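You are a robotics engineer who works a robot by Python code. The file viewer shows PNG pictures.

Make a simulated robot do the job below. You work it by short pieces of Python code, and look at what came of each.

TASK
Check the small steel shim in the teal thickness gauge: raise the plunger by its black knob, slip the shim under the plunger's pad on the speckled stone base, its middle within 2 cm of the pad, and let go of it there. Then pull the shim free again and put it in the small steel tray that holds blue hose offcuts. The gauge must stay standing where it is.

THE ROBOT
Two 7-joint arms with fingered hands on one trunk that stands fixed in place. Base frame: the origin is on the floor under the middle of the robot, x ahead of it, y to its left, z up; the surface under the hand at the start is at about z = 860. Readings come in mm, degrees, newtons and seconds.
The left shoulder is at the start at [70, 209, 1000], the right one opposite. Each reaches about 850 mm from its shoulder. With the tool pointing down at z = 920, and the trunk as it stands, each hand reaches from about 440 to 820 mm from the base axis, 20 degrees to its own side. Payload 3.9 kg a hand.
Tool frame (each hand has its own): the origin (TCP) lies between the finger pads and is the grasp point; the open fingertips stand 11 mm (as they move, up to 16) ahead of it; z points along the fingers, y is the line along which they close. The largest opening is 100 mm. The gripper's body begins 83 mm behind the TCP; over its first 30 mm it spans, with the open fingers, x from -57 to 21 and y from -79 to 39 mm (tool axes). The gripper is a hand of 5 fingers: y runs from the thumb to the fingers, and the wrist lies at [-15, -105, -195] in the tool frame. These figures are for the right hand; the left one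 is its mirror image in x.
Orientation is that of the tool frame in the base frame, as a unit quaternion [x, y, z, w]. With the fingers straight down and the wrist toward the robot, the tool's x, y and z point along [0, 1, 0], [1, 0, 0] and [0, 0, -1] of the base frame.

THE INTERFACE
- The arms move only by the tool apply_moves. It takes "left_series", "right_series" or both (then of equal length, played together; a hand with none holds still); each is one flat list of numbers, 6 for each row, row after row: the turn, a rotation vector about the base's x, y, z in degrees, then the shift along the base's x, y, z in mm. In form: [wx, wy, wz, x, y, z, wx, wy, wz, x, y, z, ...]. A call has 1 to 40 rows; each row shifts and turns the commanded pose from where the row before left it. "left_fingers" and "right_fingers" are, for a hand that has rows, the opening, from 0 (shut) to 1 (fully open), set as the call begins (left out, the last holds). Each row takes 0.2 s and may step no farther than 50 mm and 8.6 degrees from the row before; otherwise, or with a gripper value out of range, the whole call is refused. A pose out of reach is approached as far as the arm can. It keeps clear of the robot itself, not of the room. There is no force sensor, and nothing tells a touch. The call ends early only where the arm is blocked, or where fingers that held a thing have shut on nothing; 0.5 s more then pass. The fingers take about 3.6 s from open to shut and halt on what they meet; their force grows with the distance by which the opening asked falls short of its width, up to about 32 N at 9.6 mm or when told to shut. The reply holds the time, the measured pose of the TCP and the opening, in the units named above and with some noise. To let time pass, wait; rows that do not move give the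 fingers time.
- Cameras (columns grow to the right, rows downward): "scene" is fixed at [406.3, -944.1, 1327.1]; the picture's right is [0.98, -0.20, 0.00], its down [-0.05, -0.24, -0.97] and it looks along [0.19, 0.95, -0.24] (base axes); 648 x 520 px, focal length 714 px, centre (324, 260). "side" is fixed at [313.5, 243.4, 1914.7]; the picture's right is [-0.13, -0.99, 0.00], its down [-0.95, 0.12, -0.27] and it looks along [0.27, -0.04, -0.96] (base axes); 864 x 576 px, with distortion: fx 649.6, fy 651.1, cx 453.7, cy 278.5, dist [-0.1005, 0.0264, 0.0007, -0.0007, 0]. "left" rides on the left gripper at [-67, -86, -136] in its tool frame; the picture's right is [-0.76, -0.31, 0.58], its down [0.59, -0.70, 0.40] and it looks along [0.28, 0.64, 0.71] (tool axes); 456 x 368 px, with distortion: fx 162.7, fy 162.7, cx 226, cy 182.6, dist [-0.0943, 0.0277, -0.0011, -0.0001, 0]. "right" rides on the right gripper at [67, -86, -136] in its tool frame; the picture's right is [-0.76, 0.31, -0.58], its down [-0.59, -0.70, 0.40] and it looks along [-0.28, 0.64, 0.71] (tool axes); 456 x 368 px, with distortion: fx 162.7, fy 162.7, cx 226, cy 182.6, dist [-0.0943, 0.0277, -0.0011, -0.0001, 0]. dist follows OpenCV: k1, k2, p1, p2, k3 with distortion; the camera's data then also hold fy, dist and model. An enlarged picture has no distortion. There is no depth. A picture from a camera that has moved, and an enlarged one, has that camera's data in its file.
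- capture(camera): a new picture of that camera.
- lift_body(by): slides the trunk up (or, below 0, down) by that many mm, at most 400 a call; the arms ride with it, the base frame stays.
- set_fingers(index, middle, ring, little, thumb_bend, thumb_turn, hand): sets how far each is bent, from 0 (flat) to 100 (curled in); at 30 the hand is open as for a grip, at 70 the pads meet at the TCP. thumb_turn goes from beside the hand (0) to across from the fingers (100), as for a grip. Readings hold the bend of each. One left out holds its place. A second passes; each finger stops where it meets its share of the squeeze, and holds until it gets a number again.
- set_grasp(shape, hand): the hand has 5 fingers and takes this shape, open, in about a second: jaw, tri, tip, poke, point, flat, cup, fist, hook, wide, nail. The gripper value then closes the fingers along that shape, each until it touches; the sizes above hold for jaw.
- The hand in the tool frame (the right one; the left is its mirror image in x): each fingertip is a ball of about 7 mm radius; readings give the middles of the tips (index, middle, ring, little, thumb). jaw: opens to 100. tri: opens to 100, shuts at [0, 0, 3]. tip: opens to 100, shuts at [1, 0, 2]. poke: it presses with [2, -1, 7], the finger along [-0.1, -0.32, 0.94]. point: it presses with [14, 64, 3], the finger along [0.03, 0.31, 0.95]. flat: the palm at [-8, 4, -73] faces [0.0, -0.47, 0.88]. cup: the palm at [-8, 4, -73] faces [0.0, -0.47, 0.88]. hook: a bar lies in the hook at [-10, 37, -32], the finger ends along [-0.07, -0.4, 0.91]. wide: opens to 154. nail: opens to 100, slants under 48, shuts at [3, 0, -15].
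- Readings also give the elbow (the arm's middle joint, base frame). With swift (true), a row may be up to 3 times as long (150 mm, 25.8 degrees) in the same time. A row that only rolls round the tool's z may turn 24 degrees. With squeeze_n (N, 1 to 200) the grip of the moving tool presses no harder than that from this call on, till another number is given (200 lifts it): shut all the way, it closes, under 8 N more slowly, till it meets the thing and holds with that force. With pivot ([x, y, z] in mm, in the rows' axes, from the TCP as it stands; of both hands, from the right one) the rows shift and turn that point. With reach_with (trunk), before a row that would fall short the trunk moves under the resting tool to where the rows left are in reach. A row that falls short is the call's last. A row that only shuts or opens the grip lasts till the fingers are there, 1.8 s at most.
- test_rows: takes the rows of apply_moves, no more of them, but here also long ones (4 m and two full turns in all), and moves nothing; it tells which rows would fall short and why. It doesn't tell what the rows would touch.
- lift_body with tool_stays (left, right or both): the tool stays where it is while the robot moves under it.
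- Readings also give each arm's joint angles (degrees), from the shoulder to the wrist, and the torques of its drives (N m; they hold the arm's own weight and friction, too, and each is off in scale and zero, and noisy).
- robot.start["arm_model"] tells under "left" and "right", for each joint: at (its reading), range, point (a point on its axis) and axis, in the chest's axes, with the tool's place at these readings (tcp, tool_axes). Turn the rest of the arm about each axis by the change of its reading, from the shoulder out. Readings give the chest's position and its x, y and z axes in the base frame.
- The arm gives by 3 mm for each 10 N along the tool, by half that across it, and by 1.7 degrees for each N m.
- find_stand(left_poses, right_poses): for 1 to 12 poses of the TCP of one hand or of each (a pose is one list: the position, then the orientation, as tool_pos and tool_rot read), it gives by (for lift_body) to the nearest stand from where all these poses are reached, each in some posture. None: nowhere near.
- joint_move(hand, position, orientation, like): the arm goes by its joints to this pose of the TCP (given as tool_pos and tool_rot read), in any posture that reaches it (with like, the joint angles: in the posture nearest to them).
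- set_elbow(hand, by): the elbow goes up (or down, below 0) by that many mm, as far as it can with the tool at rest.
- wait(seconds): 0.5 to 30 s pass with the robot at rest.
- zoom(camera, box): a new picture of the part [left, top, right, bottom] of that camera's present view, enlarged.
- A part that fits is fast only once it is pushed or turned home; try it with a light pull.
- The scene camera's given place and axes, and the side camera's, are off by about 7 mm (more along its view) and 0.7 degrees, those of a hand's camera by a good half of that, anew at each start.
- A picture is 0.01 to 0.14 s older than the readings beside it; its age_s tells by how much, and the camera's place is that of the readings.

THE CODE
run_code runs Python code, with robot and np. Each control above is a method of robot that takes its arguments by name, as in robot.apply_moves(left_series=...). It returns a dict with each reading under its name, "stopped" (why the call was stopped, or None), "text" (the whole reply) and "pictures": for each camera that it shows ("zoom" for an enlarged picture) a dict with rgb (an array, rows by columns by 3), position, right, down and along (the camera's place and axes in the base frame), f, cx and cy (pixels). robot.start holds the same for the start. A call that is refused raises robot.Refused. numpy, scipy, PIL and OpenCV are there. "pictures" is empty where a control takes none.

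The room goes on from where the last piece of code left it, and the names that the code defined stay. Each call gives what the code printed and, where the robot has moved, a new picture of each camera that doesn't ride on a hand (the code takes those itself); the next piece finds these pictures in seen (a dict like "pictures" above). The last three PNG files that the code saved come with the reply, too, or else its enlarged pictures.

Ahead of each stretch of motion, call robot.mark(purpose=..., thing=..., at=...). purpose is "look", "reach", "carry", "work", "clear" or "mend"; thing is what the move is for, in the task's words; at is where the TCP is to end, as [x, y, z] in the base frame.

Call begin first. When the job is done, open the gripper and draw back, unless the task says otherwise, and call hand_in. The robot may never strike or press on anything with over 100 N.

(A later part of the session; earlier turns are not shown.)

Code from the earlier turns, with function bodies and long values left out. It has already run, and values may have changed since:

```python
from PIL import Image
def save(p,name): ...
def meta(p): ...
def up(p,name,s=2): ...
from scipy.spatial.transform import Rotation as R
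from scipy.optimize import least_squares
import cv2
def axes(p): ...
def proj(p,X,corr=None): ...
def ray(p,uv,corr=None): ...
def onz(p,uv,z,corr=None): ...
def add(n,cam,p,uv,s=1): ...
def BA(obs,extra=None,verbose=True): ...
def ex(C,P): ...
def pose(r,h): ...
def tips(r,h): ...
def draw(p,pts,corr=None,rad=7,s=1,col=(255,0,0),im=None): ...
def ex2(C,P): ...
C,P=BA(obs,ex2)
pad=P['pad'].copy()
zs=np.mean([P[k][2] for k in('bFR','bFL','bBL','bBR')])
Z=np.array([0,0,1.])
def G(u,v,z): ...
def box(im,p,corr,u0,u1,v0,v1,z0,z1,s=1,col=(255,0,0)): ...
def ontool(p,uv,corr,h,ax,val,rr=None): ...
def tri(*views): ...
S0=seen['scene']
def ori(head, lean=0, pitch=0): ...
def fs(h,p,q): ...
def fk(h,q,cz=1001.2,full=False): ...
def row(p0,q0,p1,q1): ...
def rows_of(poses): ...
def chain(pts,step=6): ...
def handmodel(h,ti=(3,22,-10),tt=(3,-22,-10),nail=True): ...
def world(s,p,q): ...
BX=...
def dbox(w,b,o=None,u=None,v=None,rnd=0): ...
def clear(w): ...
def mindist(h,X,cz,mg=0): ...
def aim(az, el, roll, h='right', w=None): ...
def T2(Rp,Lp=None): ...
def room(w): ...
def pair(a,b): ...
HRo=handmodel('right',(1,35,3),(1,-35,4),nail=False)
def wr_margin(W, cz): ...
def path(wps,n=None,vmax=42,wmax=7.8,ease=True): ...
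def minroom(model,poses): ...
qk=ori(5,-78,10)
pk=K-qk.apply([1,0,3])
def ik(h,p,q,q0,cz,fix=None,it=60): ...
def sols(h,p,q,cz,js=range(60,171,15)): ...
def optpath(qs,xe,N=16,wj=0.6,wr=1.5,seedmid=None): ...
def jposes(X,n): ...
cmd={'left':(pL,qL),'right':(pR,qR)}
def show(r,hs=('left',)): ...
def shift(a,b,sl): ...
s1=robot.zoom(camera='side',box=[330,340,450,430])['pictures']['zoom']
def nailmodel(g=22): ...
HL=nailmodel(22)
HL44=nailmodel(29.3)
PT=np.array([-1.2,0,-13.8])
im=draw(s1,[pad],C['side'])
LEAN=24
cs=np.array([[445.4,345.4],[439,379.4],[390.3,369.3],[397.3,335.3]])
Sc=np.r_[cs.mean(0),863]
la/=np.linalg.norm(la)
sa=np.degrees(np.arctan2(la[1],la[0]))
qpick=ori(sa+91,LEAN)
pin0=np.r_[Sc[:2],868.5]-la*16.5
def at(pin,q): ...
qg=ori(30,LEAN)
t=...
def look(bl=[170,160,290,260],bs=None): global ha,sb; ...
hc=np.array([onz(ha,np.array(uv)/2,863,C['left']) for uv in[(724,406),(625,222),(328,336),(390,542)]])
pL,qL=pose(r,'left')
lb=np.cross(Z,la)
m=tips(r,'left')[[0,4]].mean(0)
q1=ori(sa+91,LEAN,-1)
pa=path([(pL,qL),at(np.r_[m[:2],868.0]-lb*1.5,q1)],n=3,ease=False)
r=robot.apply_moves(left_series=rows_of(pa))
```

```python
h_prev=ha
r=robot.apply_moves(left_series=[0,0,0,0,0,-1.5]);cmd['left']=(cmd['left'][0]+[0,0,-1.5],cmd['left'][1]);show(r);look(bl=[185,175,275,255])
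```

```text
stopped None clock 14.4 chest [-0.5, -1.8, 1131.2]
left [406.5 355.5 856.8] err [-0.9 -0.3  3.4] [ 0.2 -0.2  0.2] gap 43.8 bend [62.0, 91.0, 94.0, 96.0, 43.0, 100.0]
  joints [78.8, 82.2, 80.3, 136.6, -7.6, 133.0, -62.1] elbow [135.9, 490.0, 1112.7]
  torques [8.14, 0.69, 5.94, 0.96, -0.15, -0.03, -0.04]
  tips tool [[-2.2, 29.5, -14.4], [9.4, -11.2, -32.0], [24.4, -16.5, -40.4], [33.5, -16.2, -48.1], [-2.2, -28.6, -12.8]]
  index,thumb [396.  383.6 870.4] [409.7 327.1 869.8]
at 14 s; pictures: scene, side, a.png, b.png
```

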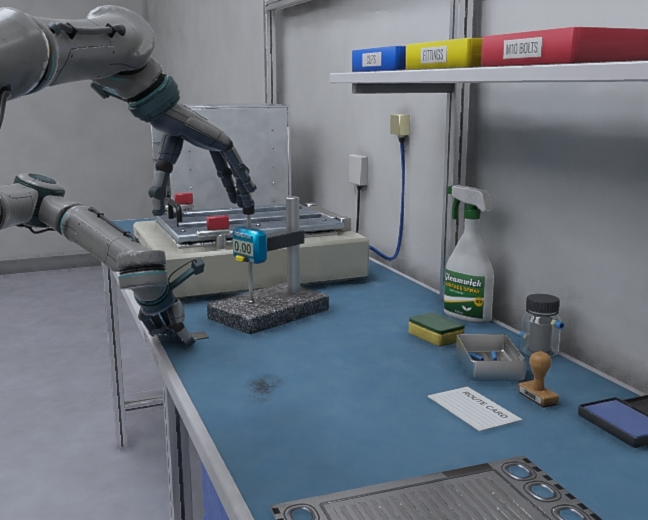

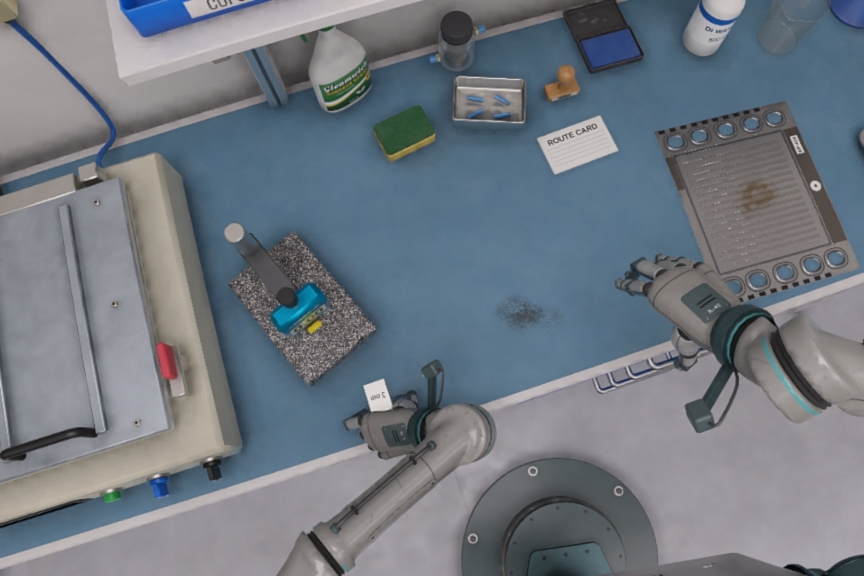

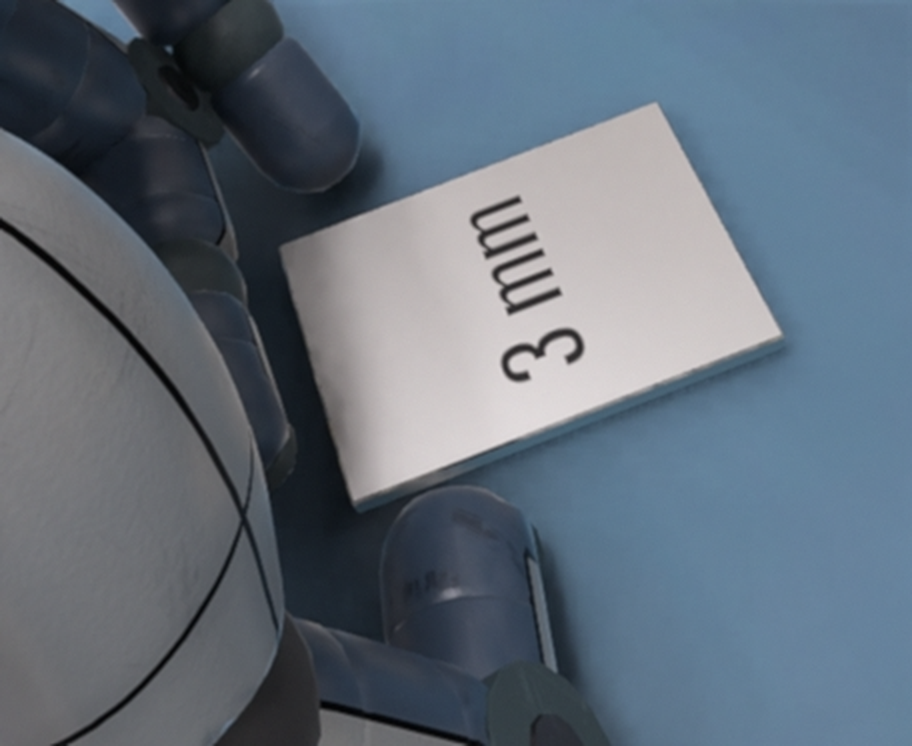

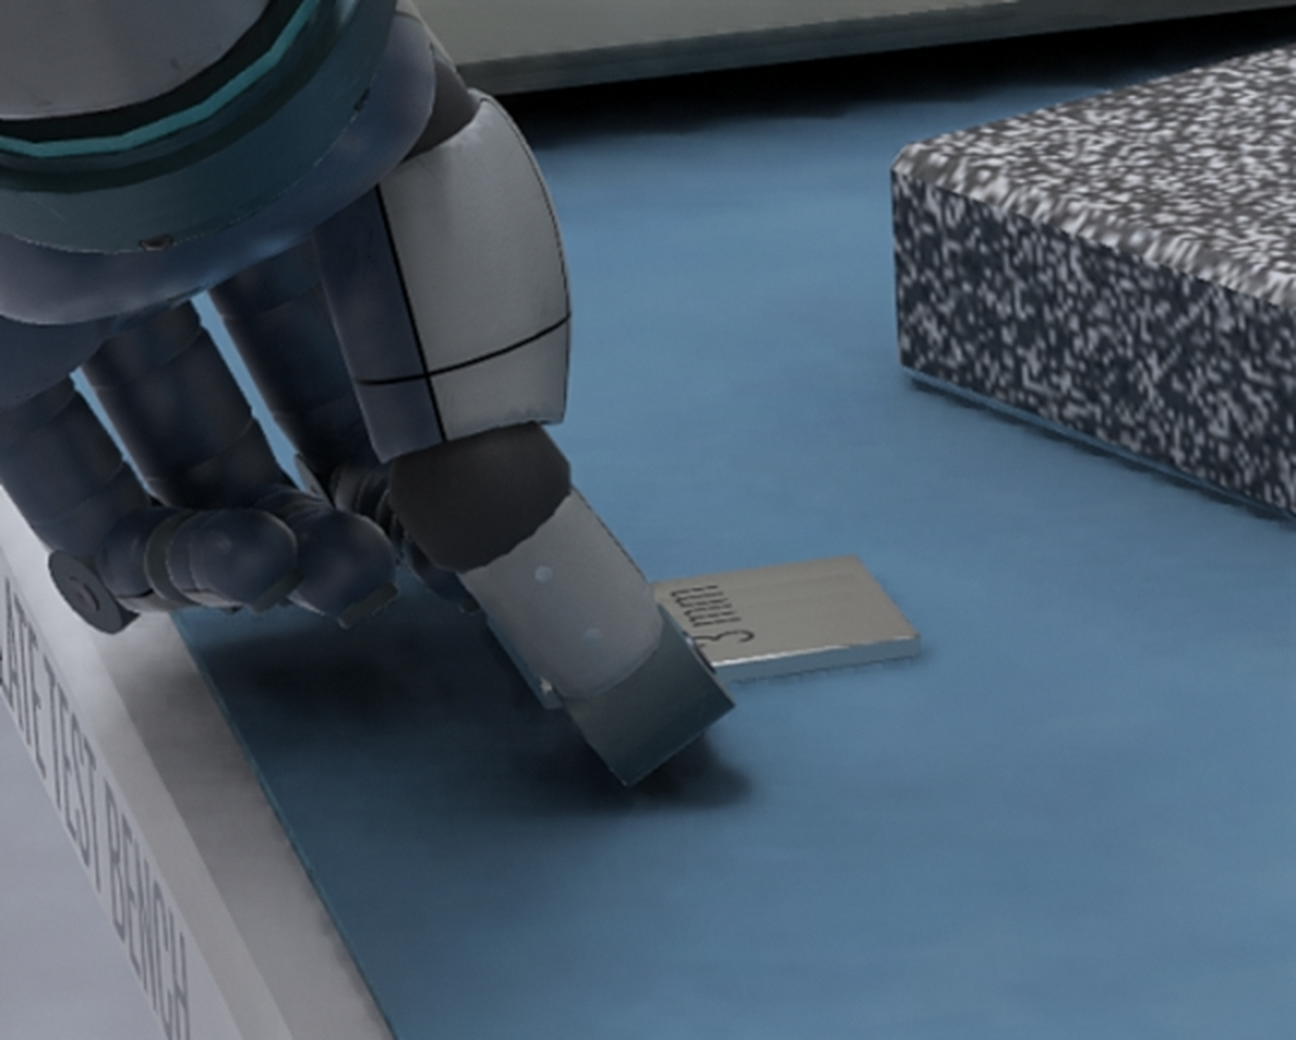

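```python
r_seat=r
r=robot.apply_moves(left_series=[0]*6,left_fingers=0,squeeze_n=5);show(r);print([l for l in r['text'].split('\n') if not l.startswith(('left_','right_'))]);look(bl=[185,175,275,255])
```

```text
stopped None clock 16.3 chest [-0.3, -1.8, 1131.1]
left [408.  354.3 855.9] err [ 0.6 -1.5  2.5] [ 0.3 -0.   0.1] gap 27.6 bend [71.0, 96.0, 97.0, 100.0, 47.0, 100.0]
  joints [78.8, 82.2, 80.3, 136.5, -7.5, 132.9, -62.1] elbow [135.9, 490.0, 1112.7]
  torques [8.92, 1.3, 6.38, 1.3, -0.19, 0.06, -0.03]
  tips tool [[-2.5, 20.5, -14.3], [9.1, -15.5, -40.3], [22.8, -17.7, -48.1], [32.1, -18.6, -56.2], [-2.7, -21.6, -15.2]]
  index,thumb [399.9 373.7 869.7] [409.1 332.6 871.2]
['clock: 16.3', "left joints allow a turn about the tool's z of: [30.0, -260.0]", 'trunk travel left (down, up): [-772.0, 68.0]', 'chest position: [-0.3, -1.8, 1131.1]', 'chest axes: [[1.0, 0.0, 0.0003], [0.0, 1.0, 0.0003], [-0.0003, -0.0003, 1.0]]']
at 16 s; pictures: scene, side, a.png, b.png
```

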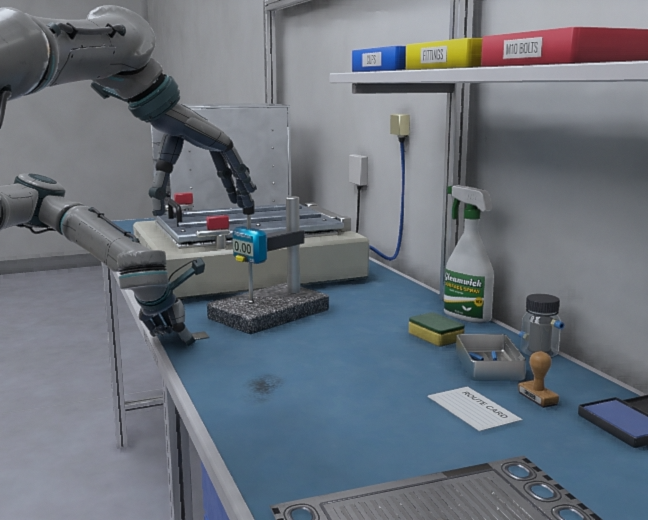

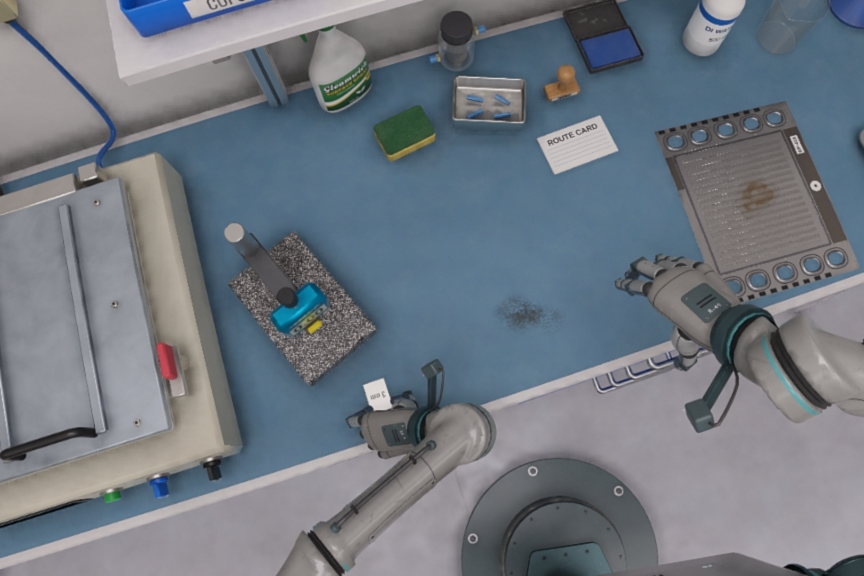

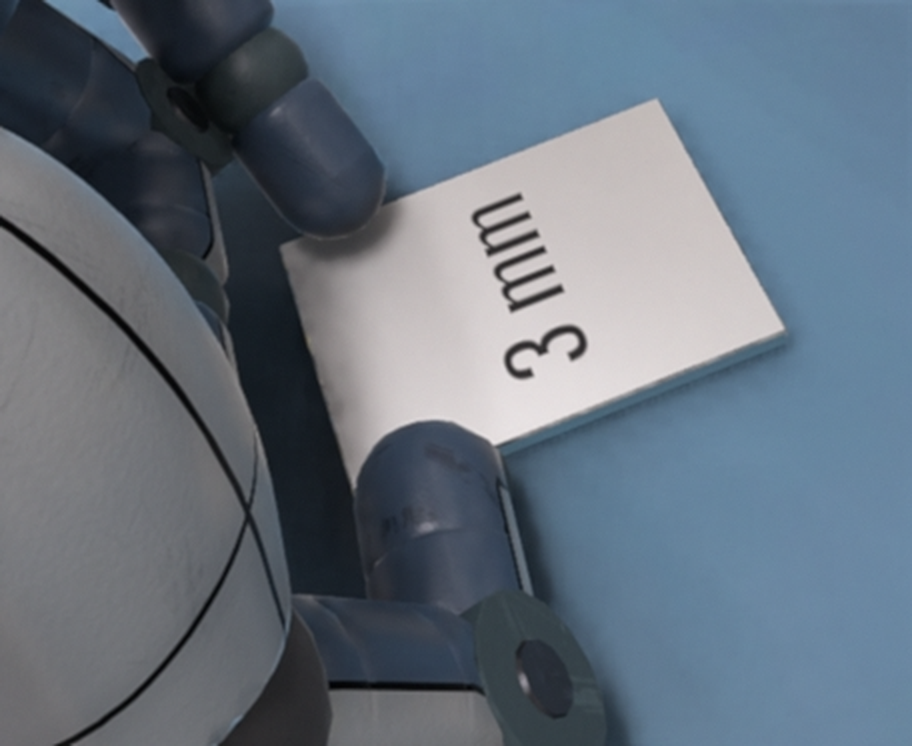

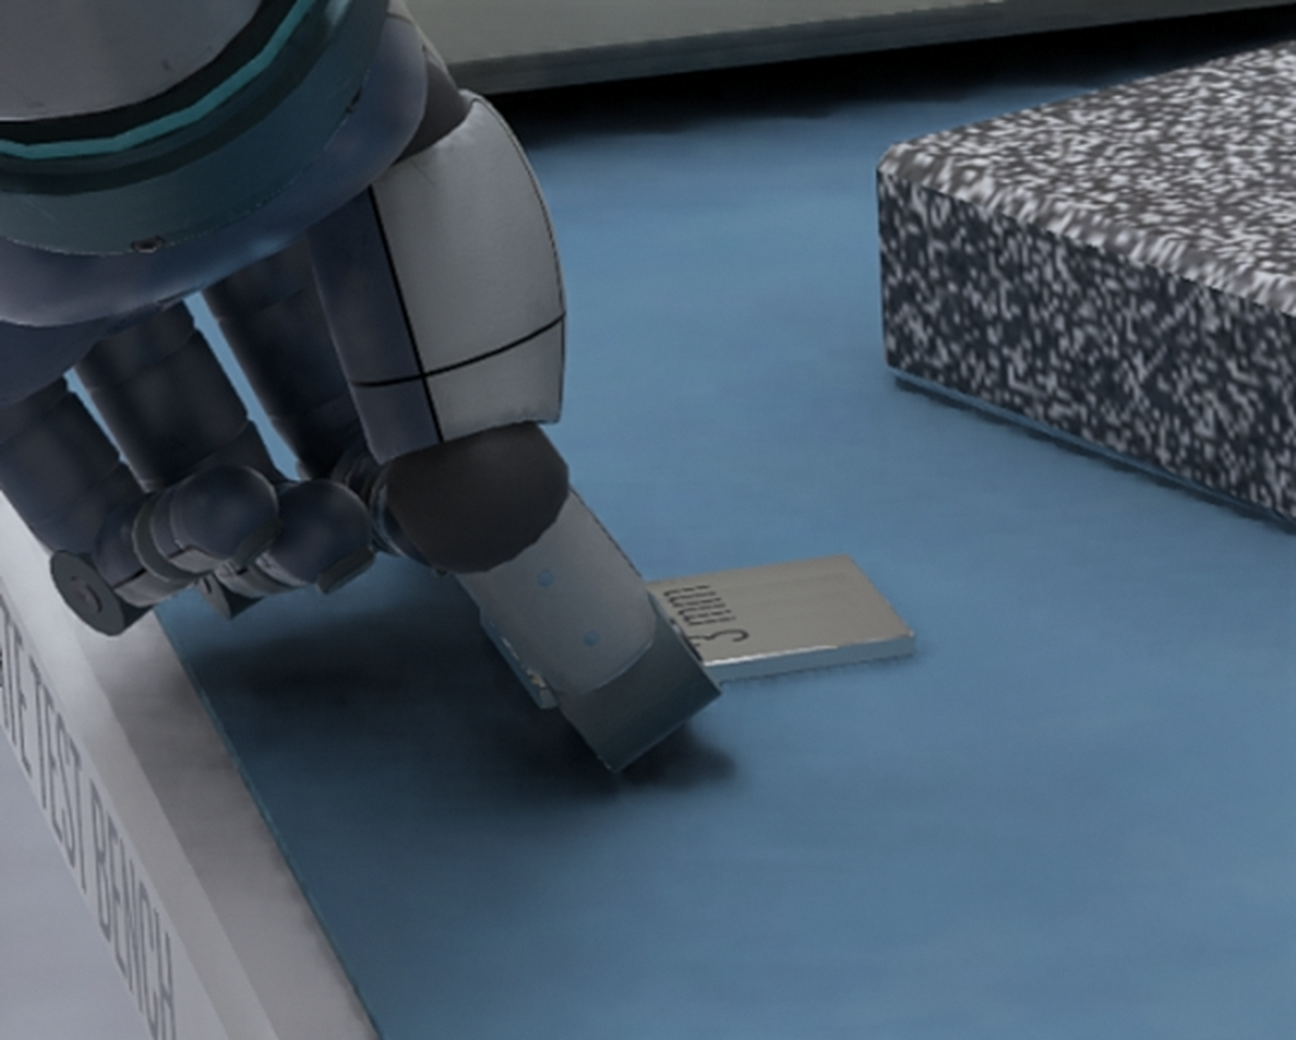

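```python
r_grip=r
robot.mark(purpose='carry',thing='small steel shim',at=[408,354,875])
r=robot.apply_moves(left_series=[0,0,0,0,0,4, 0,0,0,0,0,6, 0,0,0,0,0,8, 0,0,0,0,0,4]);cmd['left']=(cmd['left'][0]+[0,0,22],cmd['left'][1]);show(r);look(bl=[185,175,275,255])
```

```text
stopped None clock 17.6 chest [-0.1, -1.5, 1131.1]
left [408.6 355.1 874.4] err [ 1.2 -0.7 -1. ] [0.1 0.1 0.2] gap 27.2 bend [71.0, 97.0, 98.0, 100.0, 47.0, 100.0]
  joints [81.8, 83.3, 81.3, 137.9, -7.2, 136.2, -66.0] elbow [130.2, 491.3, 1115.6]
  torques [10.17, 0.55, 7.95, 0.9, -0.55, -0.02, -0.07]
  tips tool [[-2.5, 20.5, -14.3], [9.6, -14.2, -41.4], [22.7, -18.2, -48.9], [32.0, -18.5, -57.3], [-2.7, -21.6, -15.2]]
  index,thumb [400.5 374.5 888.2] [409.8 333.4 889.7]
at 18 s; pictures: scene, side, a.png, b.png
```

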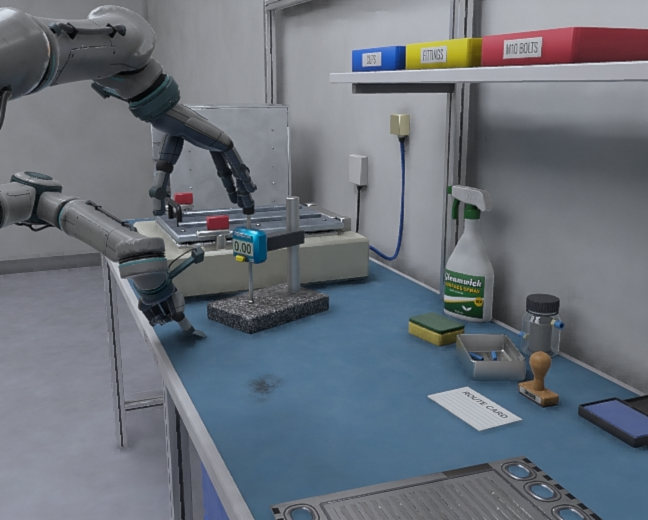

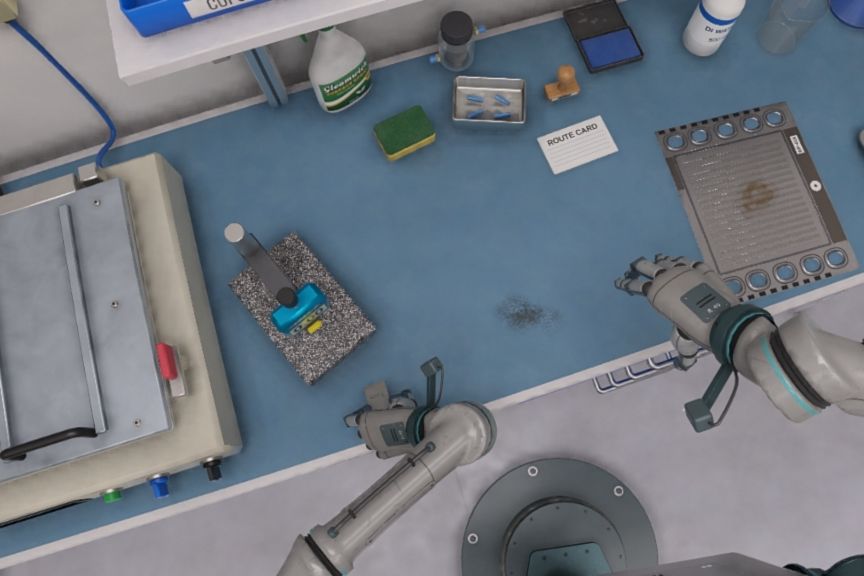

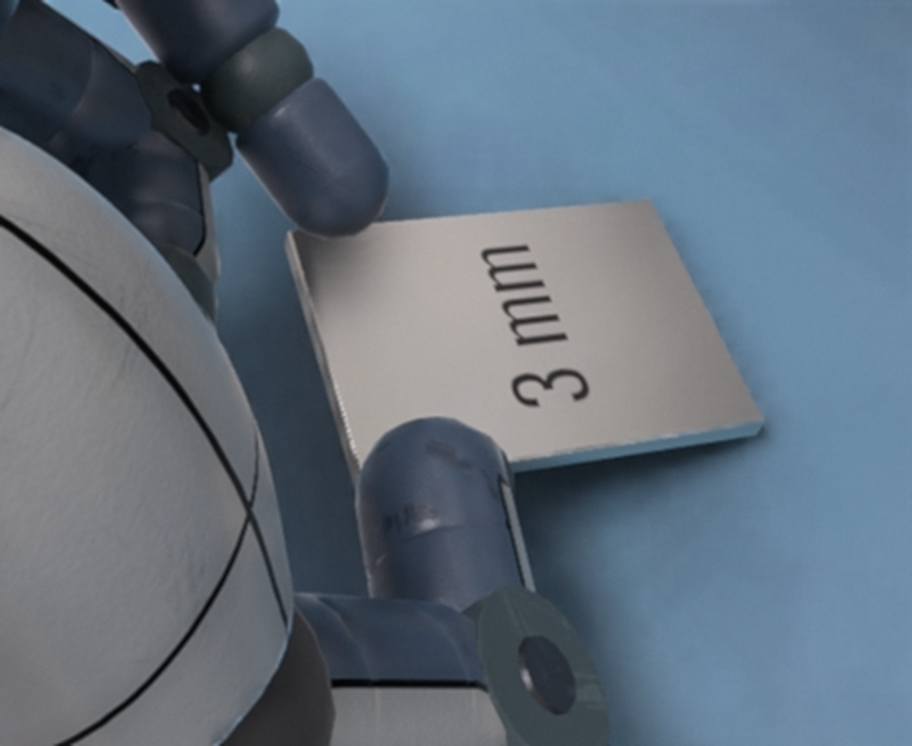

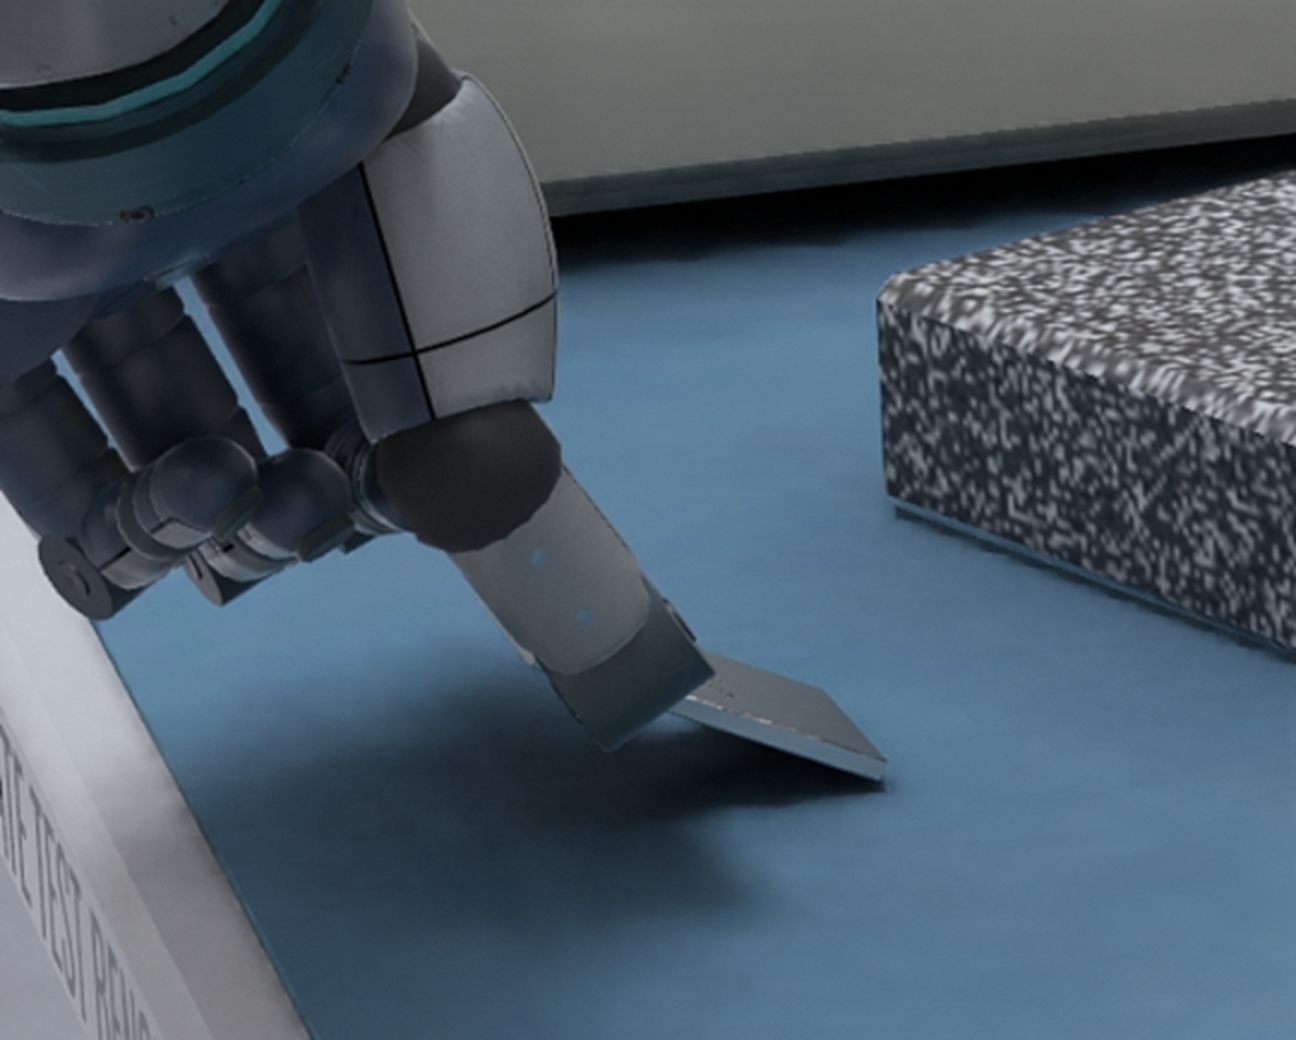

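```python
SH=np.array([[24.4,-17.1,1.5],[24.4,17.1,1.5],[-24.4,17.1,1.5],[-24.4,-17.1,1.5]]);SH=np.r_[SH,SH*[1,1,-1]]
def fitshim(ob,x0):
    def res(x):
        W=x[:3]+R.from_euler('ZYX',x[3:],degrees=True).apply(SH);rr=[]
        for i,p,cam,uv in ob:
            c0,d=ray(p,np.array(uv,float),C[cam]);v=W[i]-c0;rr+=list((v-d*(v@d))*(1 if cam=='left' else .5))
        return rr
    s=least_squares(res,x0);x=s.x;W=x[:3]+R.from_euler('ZYX',x[3:],degrees=True).apply(SH);print('shim',x,'cost',round(s.cost,2),'low',W[4:,2]);return x,W
xs,W=fitshim([(0,ha,'left',(764/2,421/2)),(1,ha,'left',(652/2,201/2)),(2,ha,'left',(293/2,230/2)),(0,sb,'scene',(887/2,762/2)),(1,sb,'scene',(824/2,689/2)),(4,sb,'scene',(881/2,781/2))],[*Sc,sa,25,0])
r=robot.apply_moves(left_series=[0,0,0,0,0,5, 0,0,0,0,0,6]);cmd['left']=(cmd['left'][0]+[0,0,11],cmd['left'][1]);show(r);look(bl=[185,175,275,255])
```

```text
shim [418.5 358.7 872.7  10.3  26.3  -2.2] cost 0.99 low [861.1 859.9 881.6 882.7]
stopped None clock 18.4 chest [0.0, -1.5, 1131.1]
left [408.6 355.1 886.6] err [ 1.2 -0.7  0.2] [0.1 0.1 0.2] gap 25.1 bend [72.0, 97.0, 98.0, 100.0, 47.0, 100.0]
  joints [83.4, 83.7, 81.8, 138.5, -7.2, 138.1, -68.4] elbow [132.9, 492.2, 1118.9]
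  torques [9.39, 0.13, 7.46, 0.74, -0.62, -0.09, 0.09]
  tips tool [[-3.4, 17.5, -14.7], [9.6, -14.2, -41.4], [22.7, -18.2, -48.9], [32.2, -16.5, -56.1], [-2.6, -20.8, -15.3]]
  index,thumb [401.8 371.7 901.1] [409.5 334.2 902. ]
at 19 s; pictures: scene, side, a.png, b.png
```

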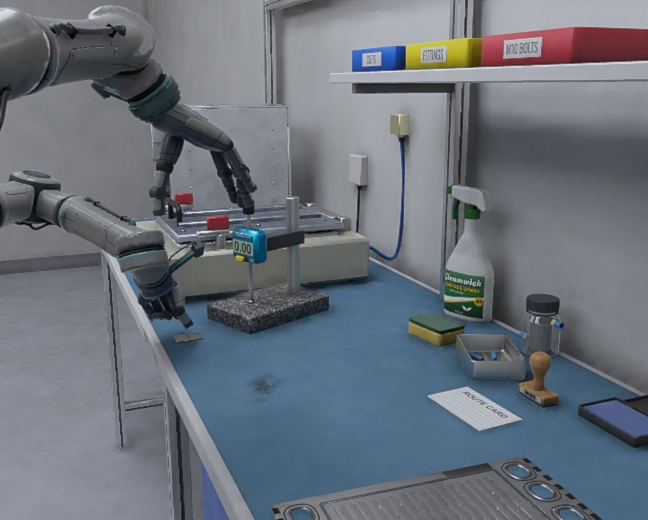

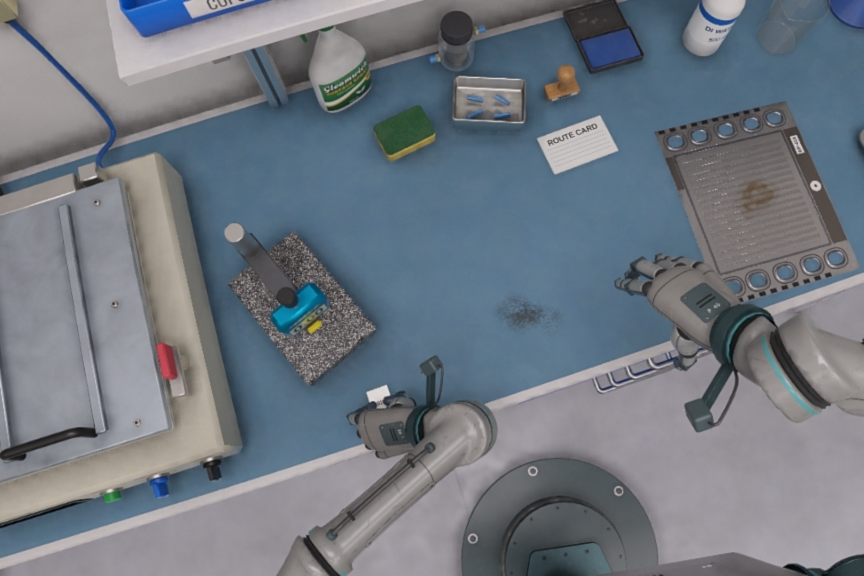

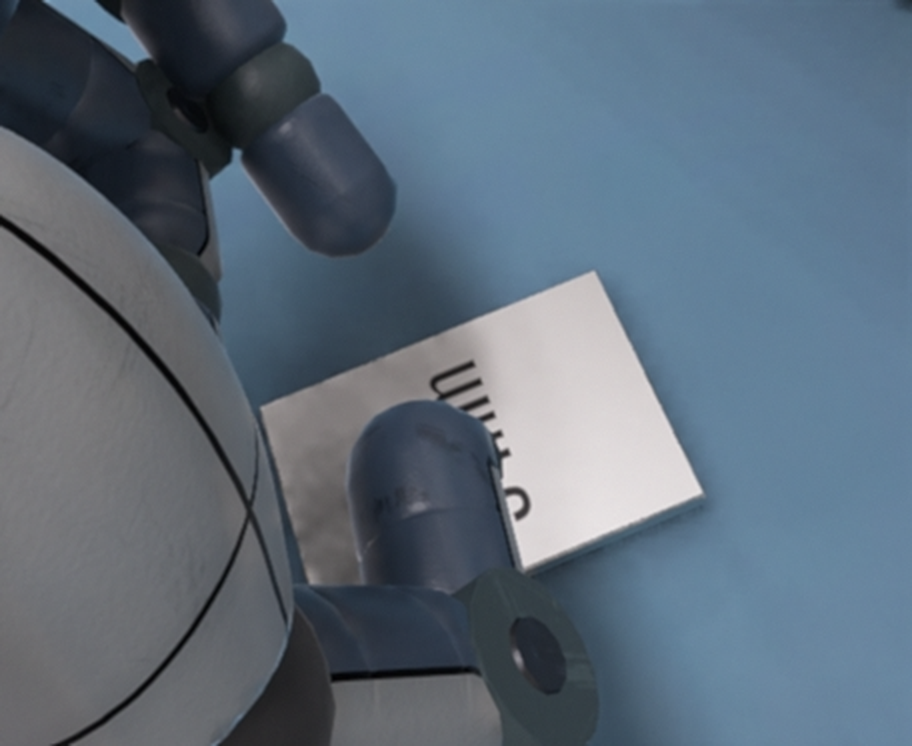

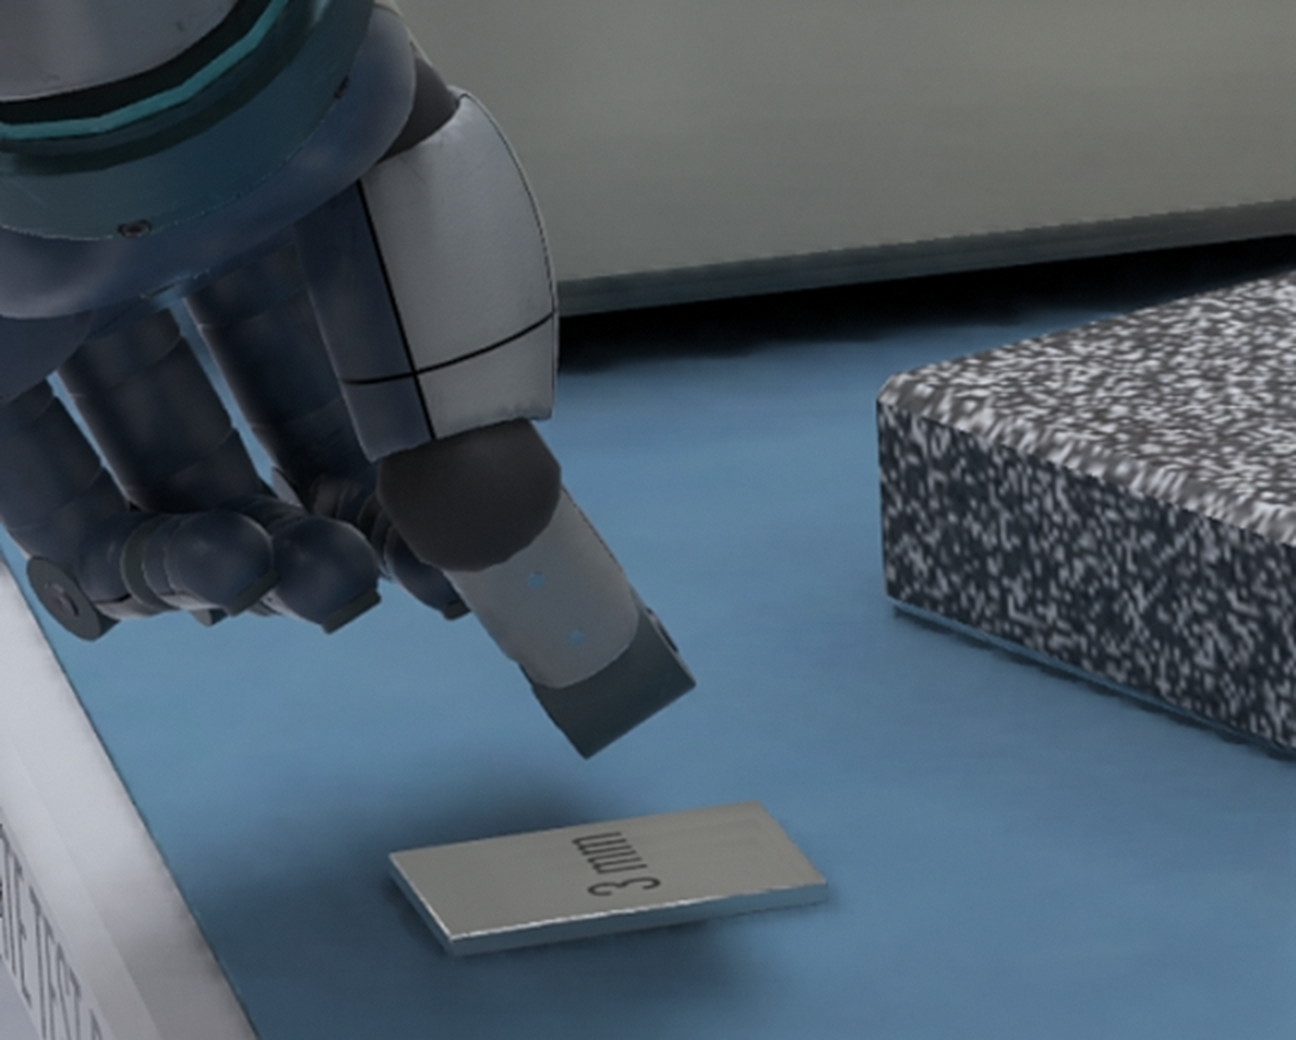

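```python
xs,W=fitshim([(0,ha,'left',(703/2,494/2)),(1,ha,'left',(594/2,271/2)),(2,ha,'left',(261/2,406/2)),(0,sb,'scene',(827/2,883/2)),(1,sb,'scene',(760/2,802/2)),(2,sb,'scene',(389/2,853/2)),(3,sb,'scene',(449/2,939/2))],[*Sc,sa,0,0])
for hd in(20,30,35,40,45,55,65):
    out=[]
    for ln in(28,30,32,34):
        q=ori(hd,ln,-1);pin=np.r_[pad[:2],zs+10]+ori(hd).apply([18,-2,0]);p=pin-q.apply(PT);w=world(HL44,p,q);cl=room(w);k=min(cl,key=cl.get);out.append((ln,k,cl[k],round(float(dbox(w,BX['head'])),1),cl['btn'],pair(w,world(HRo,pk,qk))))
    print(hd,out)
w=world(HL44,*at([0,0,10],ori(0,33,-1)));lo=w[:,2]-w[:,3];i=np.where(HL44[:,0]>8)[0];print(lo[i].min(),HL44[i[lo[i].argmin()]])
pL,qL=pose(r,'left')
s1=robot.zoom(camera='side',box=[330,350,450,470])['pictures']['zoom'];im=draw(s1,[pad],C['side'])
for s in world(HL[HL[:,0]<-5],pL,qL): draw(s1,s[:3],C['side'],rad=s[3],im=im)
Image.fromarray(im).save('a.png')
s2=robot.zoom(camera='left',box=[60,110,280,290])['pictures']['zoom'];im=draw(s2,[pad],C['left'],s=2)
sel=HL[(HL[:,0]<-1)&(HL[:,2]>-125)];d=np.random.randn(600,3);d/=np.linalg.norm(d,axis=1)[:,None]
for s in world(sel,pL,qL)[::2]:
    u=proj(s2,s[:3]+s[3]*d,C['left'])*2;cv2.polylines(im,[cv2.convexHull(u.astype(np.int32))],True,(255,0,0),1)
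Image.fromarray(im).save('b.png')
```

```text
shim [408.7 353.7 861.2  12.2  -0.5  -0.1] cost 3.27 low [859.9 859.9 859.4 859.5]
20 [(28, 'head', -2.6, -5.3, 26.4, 37.2), (30, 'head', 0.0, -2.8, 29.0, 39.5), (32, 'head', 2.6, -0.2, 31.4, 42.1), (34, 'head', 5.3, 2.5, 33.8, 44.8)]
30 [(28, 'head', -1.9, -4.0, 22.7, 32.9), (30, 'head', 0.9, -1.3, 25.2, 34.9), (32, 'head', 3.7, 1.3, 27.7, 37.4), (34, 'head', 6.4, 4.1, 30.1, 40.2)]
35 [(28, 'head', -2.4, -4.1, 20.4, 31.6), (30, 'head', 0.5, -1.3, 23.0, 33.3), (32, 'head', 3.4, 1.5, 25.6, 35.4), (34, 'head', 6.3, 4.3, 28.0, 38.0)]
40 [(28, 'head', -3.1, -4.9, 18.4, 30.2), (30, 'head', -0.2, -2.1, 20.9, 32.0), (32, 'head', 2.7, 0.7, 23.5, 34.0), (34, 'head', 5.6, 3.6, 26.1, 36.3)]
45 [(28, 'head', -3.2, -6.2, 16.5, 28.6), (30, 'head', -0.4, -3.4, 19.1, 30.4), (32, 'head', 2.4, -0.5, 21.6, 32.5), (34, 'head', 5.2, 2.4, 24.2, 34.9)]
55 [(28, 'head', -3.0, -7.2, 13.8, 25.5), (30, 'head', -0.3, -4.5, 16.2, 27.1), (32, 'head', 2.5, -1.6, 18.7, 29.1), (34, 'head', 5.2, 1.2, 21.2, 31.5)]
65 [(28, 'head', -1.6, -5.8, 11.4, 15.4), (30, 'head', 0.9, -3.4, 14.1, 19.6), (32, 'head', 3.5, -0.9, 16.8, 23.3), (34, 'head', 6.1, 1.8, 19.5, 26.5)]
2.8802484178588816 [ 42.8  20.  -45.    9. ]
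at 19 s; pictures: a.png, b.png
```

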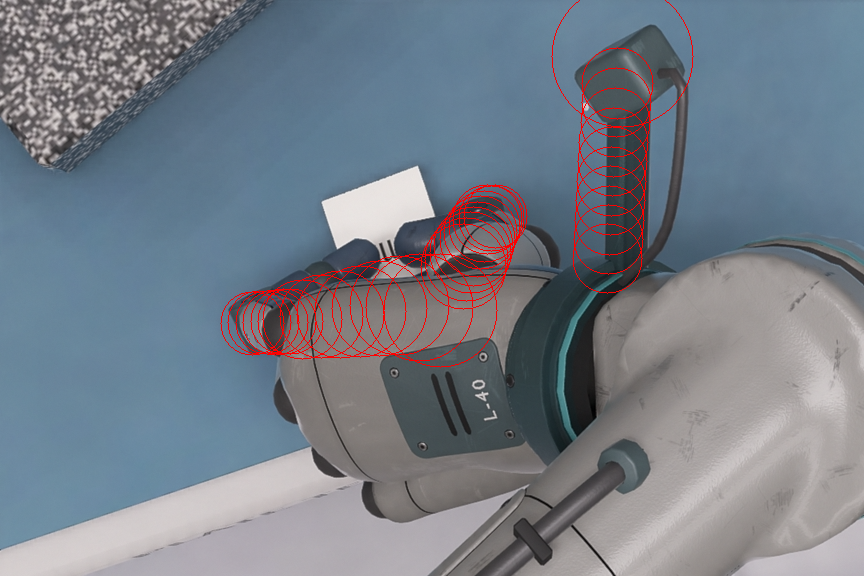

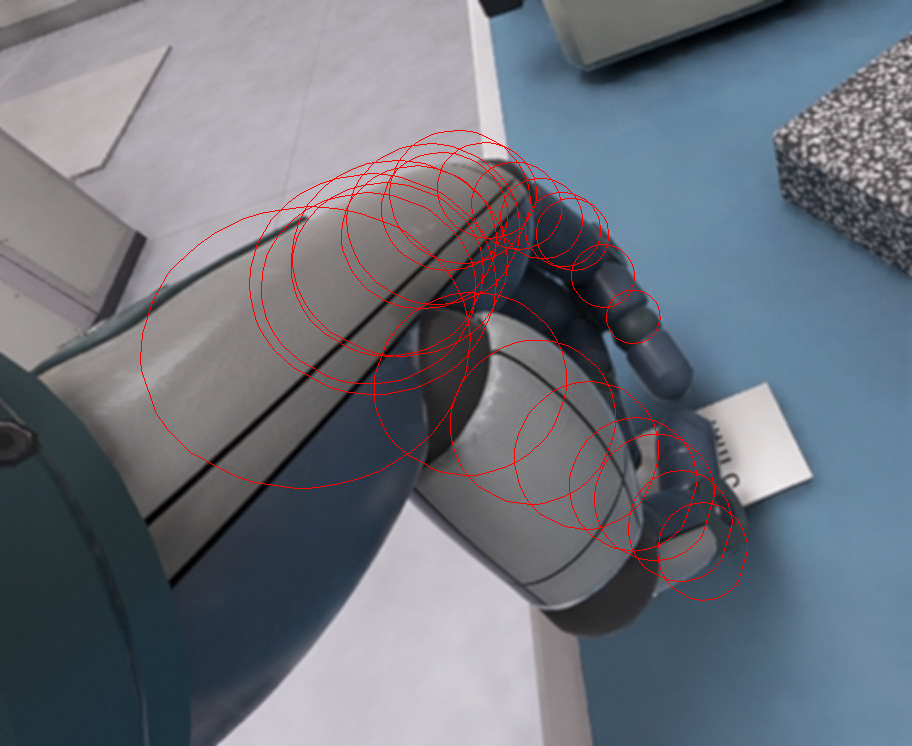

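```python
for y in(0,10,20): 
    t_=ontool(sb,(95/2,640/2),C['scene'],'left',1,y);print(t_,[round(float((ori(0,l,-1).apply(t_-PT))[2]+10),1) for l in(24,29,33)])
Sc=np.r_[xs[:2],863];sa=xs[3];la=np.array([np.cos(np.radians(sa)),np.sin(np.radians(sa)),0]);lb=np.cross(Z,la)
LEAN=28;qpick=ori(sa+90.5,LEAN,-1);pin0=np.r_[Sc[:2],870]-la*0.5;qg=ori(33,32,-1)
pa=path([(pL,qL),at(pin0+[0,0,6],qpick)],n=8)
t=robot.test_rows(left_series=rows_of(pa+[at(pin0,qpick),at(pin0+[3,0,25],qpick),at(pin0+[40,25,60],ori(90,LEAN)),at(G(-50,20,930),ori(60,LEAN)),at(G(-20,45,920),qg)]))['text'];print(len(pa),t)
if t.startswith('every'):
    robot.mark(purpose='mend',thing='small steel shim',at=at(pin0,qpick)[0].tolist())
    r=robot.apply_moves(left_series=rows_of(pa),left_fingers=0.44);cmd['left']=pa[-1];show(r);look(bl=[185,175,275,255])
```

```text
[ 53.9   0.  -42.2] [13.5, 8.1, 3.8]
[ 53.5  10.  -38.6] [10.2, 5.0, 0.8]
[ 53.2  20.  -34.9] [6.8, 1.8, -2.2]
9 every row is in reach
left fingertips at the last pose, as now bent (base frame): [[501.0, 468.0, 924.0], [474.0, 475.0, 930.0], [461.0, 486.0, 931.0], [455.0, 497.0, 932.0], [484.0, 459.0, 922.0]]
stopped None clock 21.1 chest [0.1, -1.6, 1131.1]
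left [413.3 355.1 863.8] err [-0.3  0.5  0.5] [-0.1  0.2 -0.2] gap 45.0 bend [61.0, 91.0, 94.0, 96.0, 42.0, 100.0]
  joints [79.9, 83.1, 79.2, 138.2, -9.9, 132.0, -59.6] elbow [134.8, 490.2, 1111.4]
  torques [9.19, 1.71, 7.9, 2.33, -0.52, -0.08, 0.02]
  tips tool [[-1.7, 29.1, -14.5], [9.0, -11.0, -32.5], [23.5, -16.4, -41.1], [32.8, -15.7, -48.8], [-1.3, -29.1, -12.9]]
  index,thumb [401.8 382.6 876.9] [414.8 325.9 876.4]
at 21 s; pictures: scene, side, a.png, b.png
```

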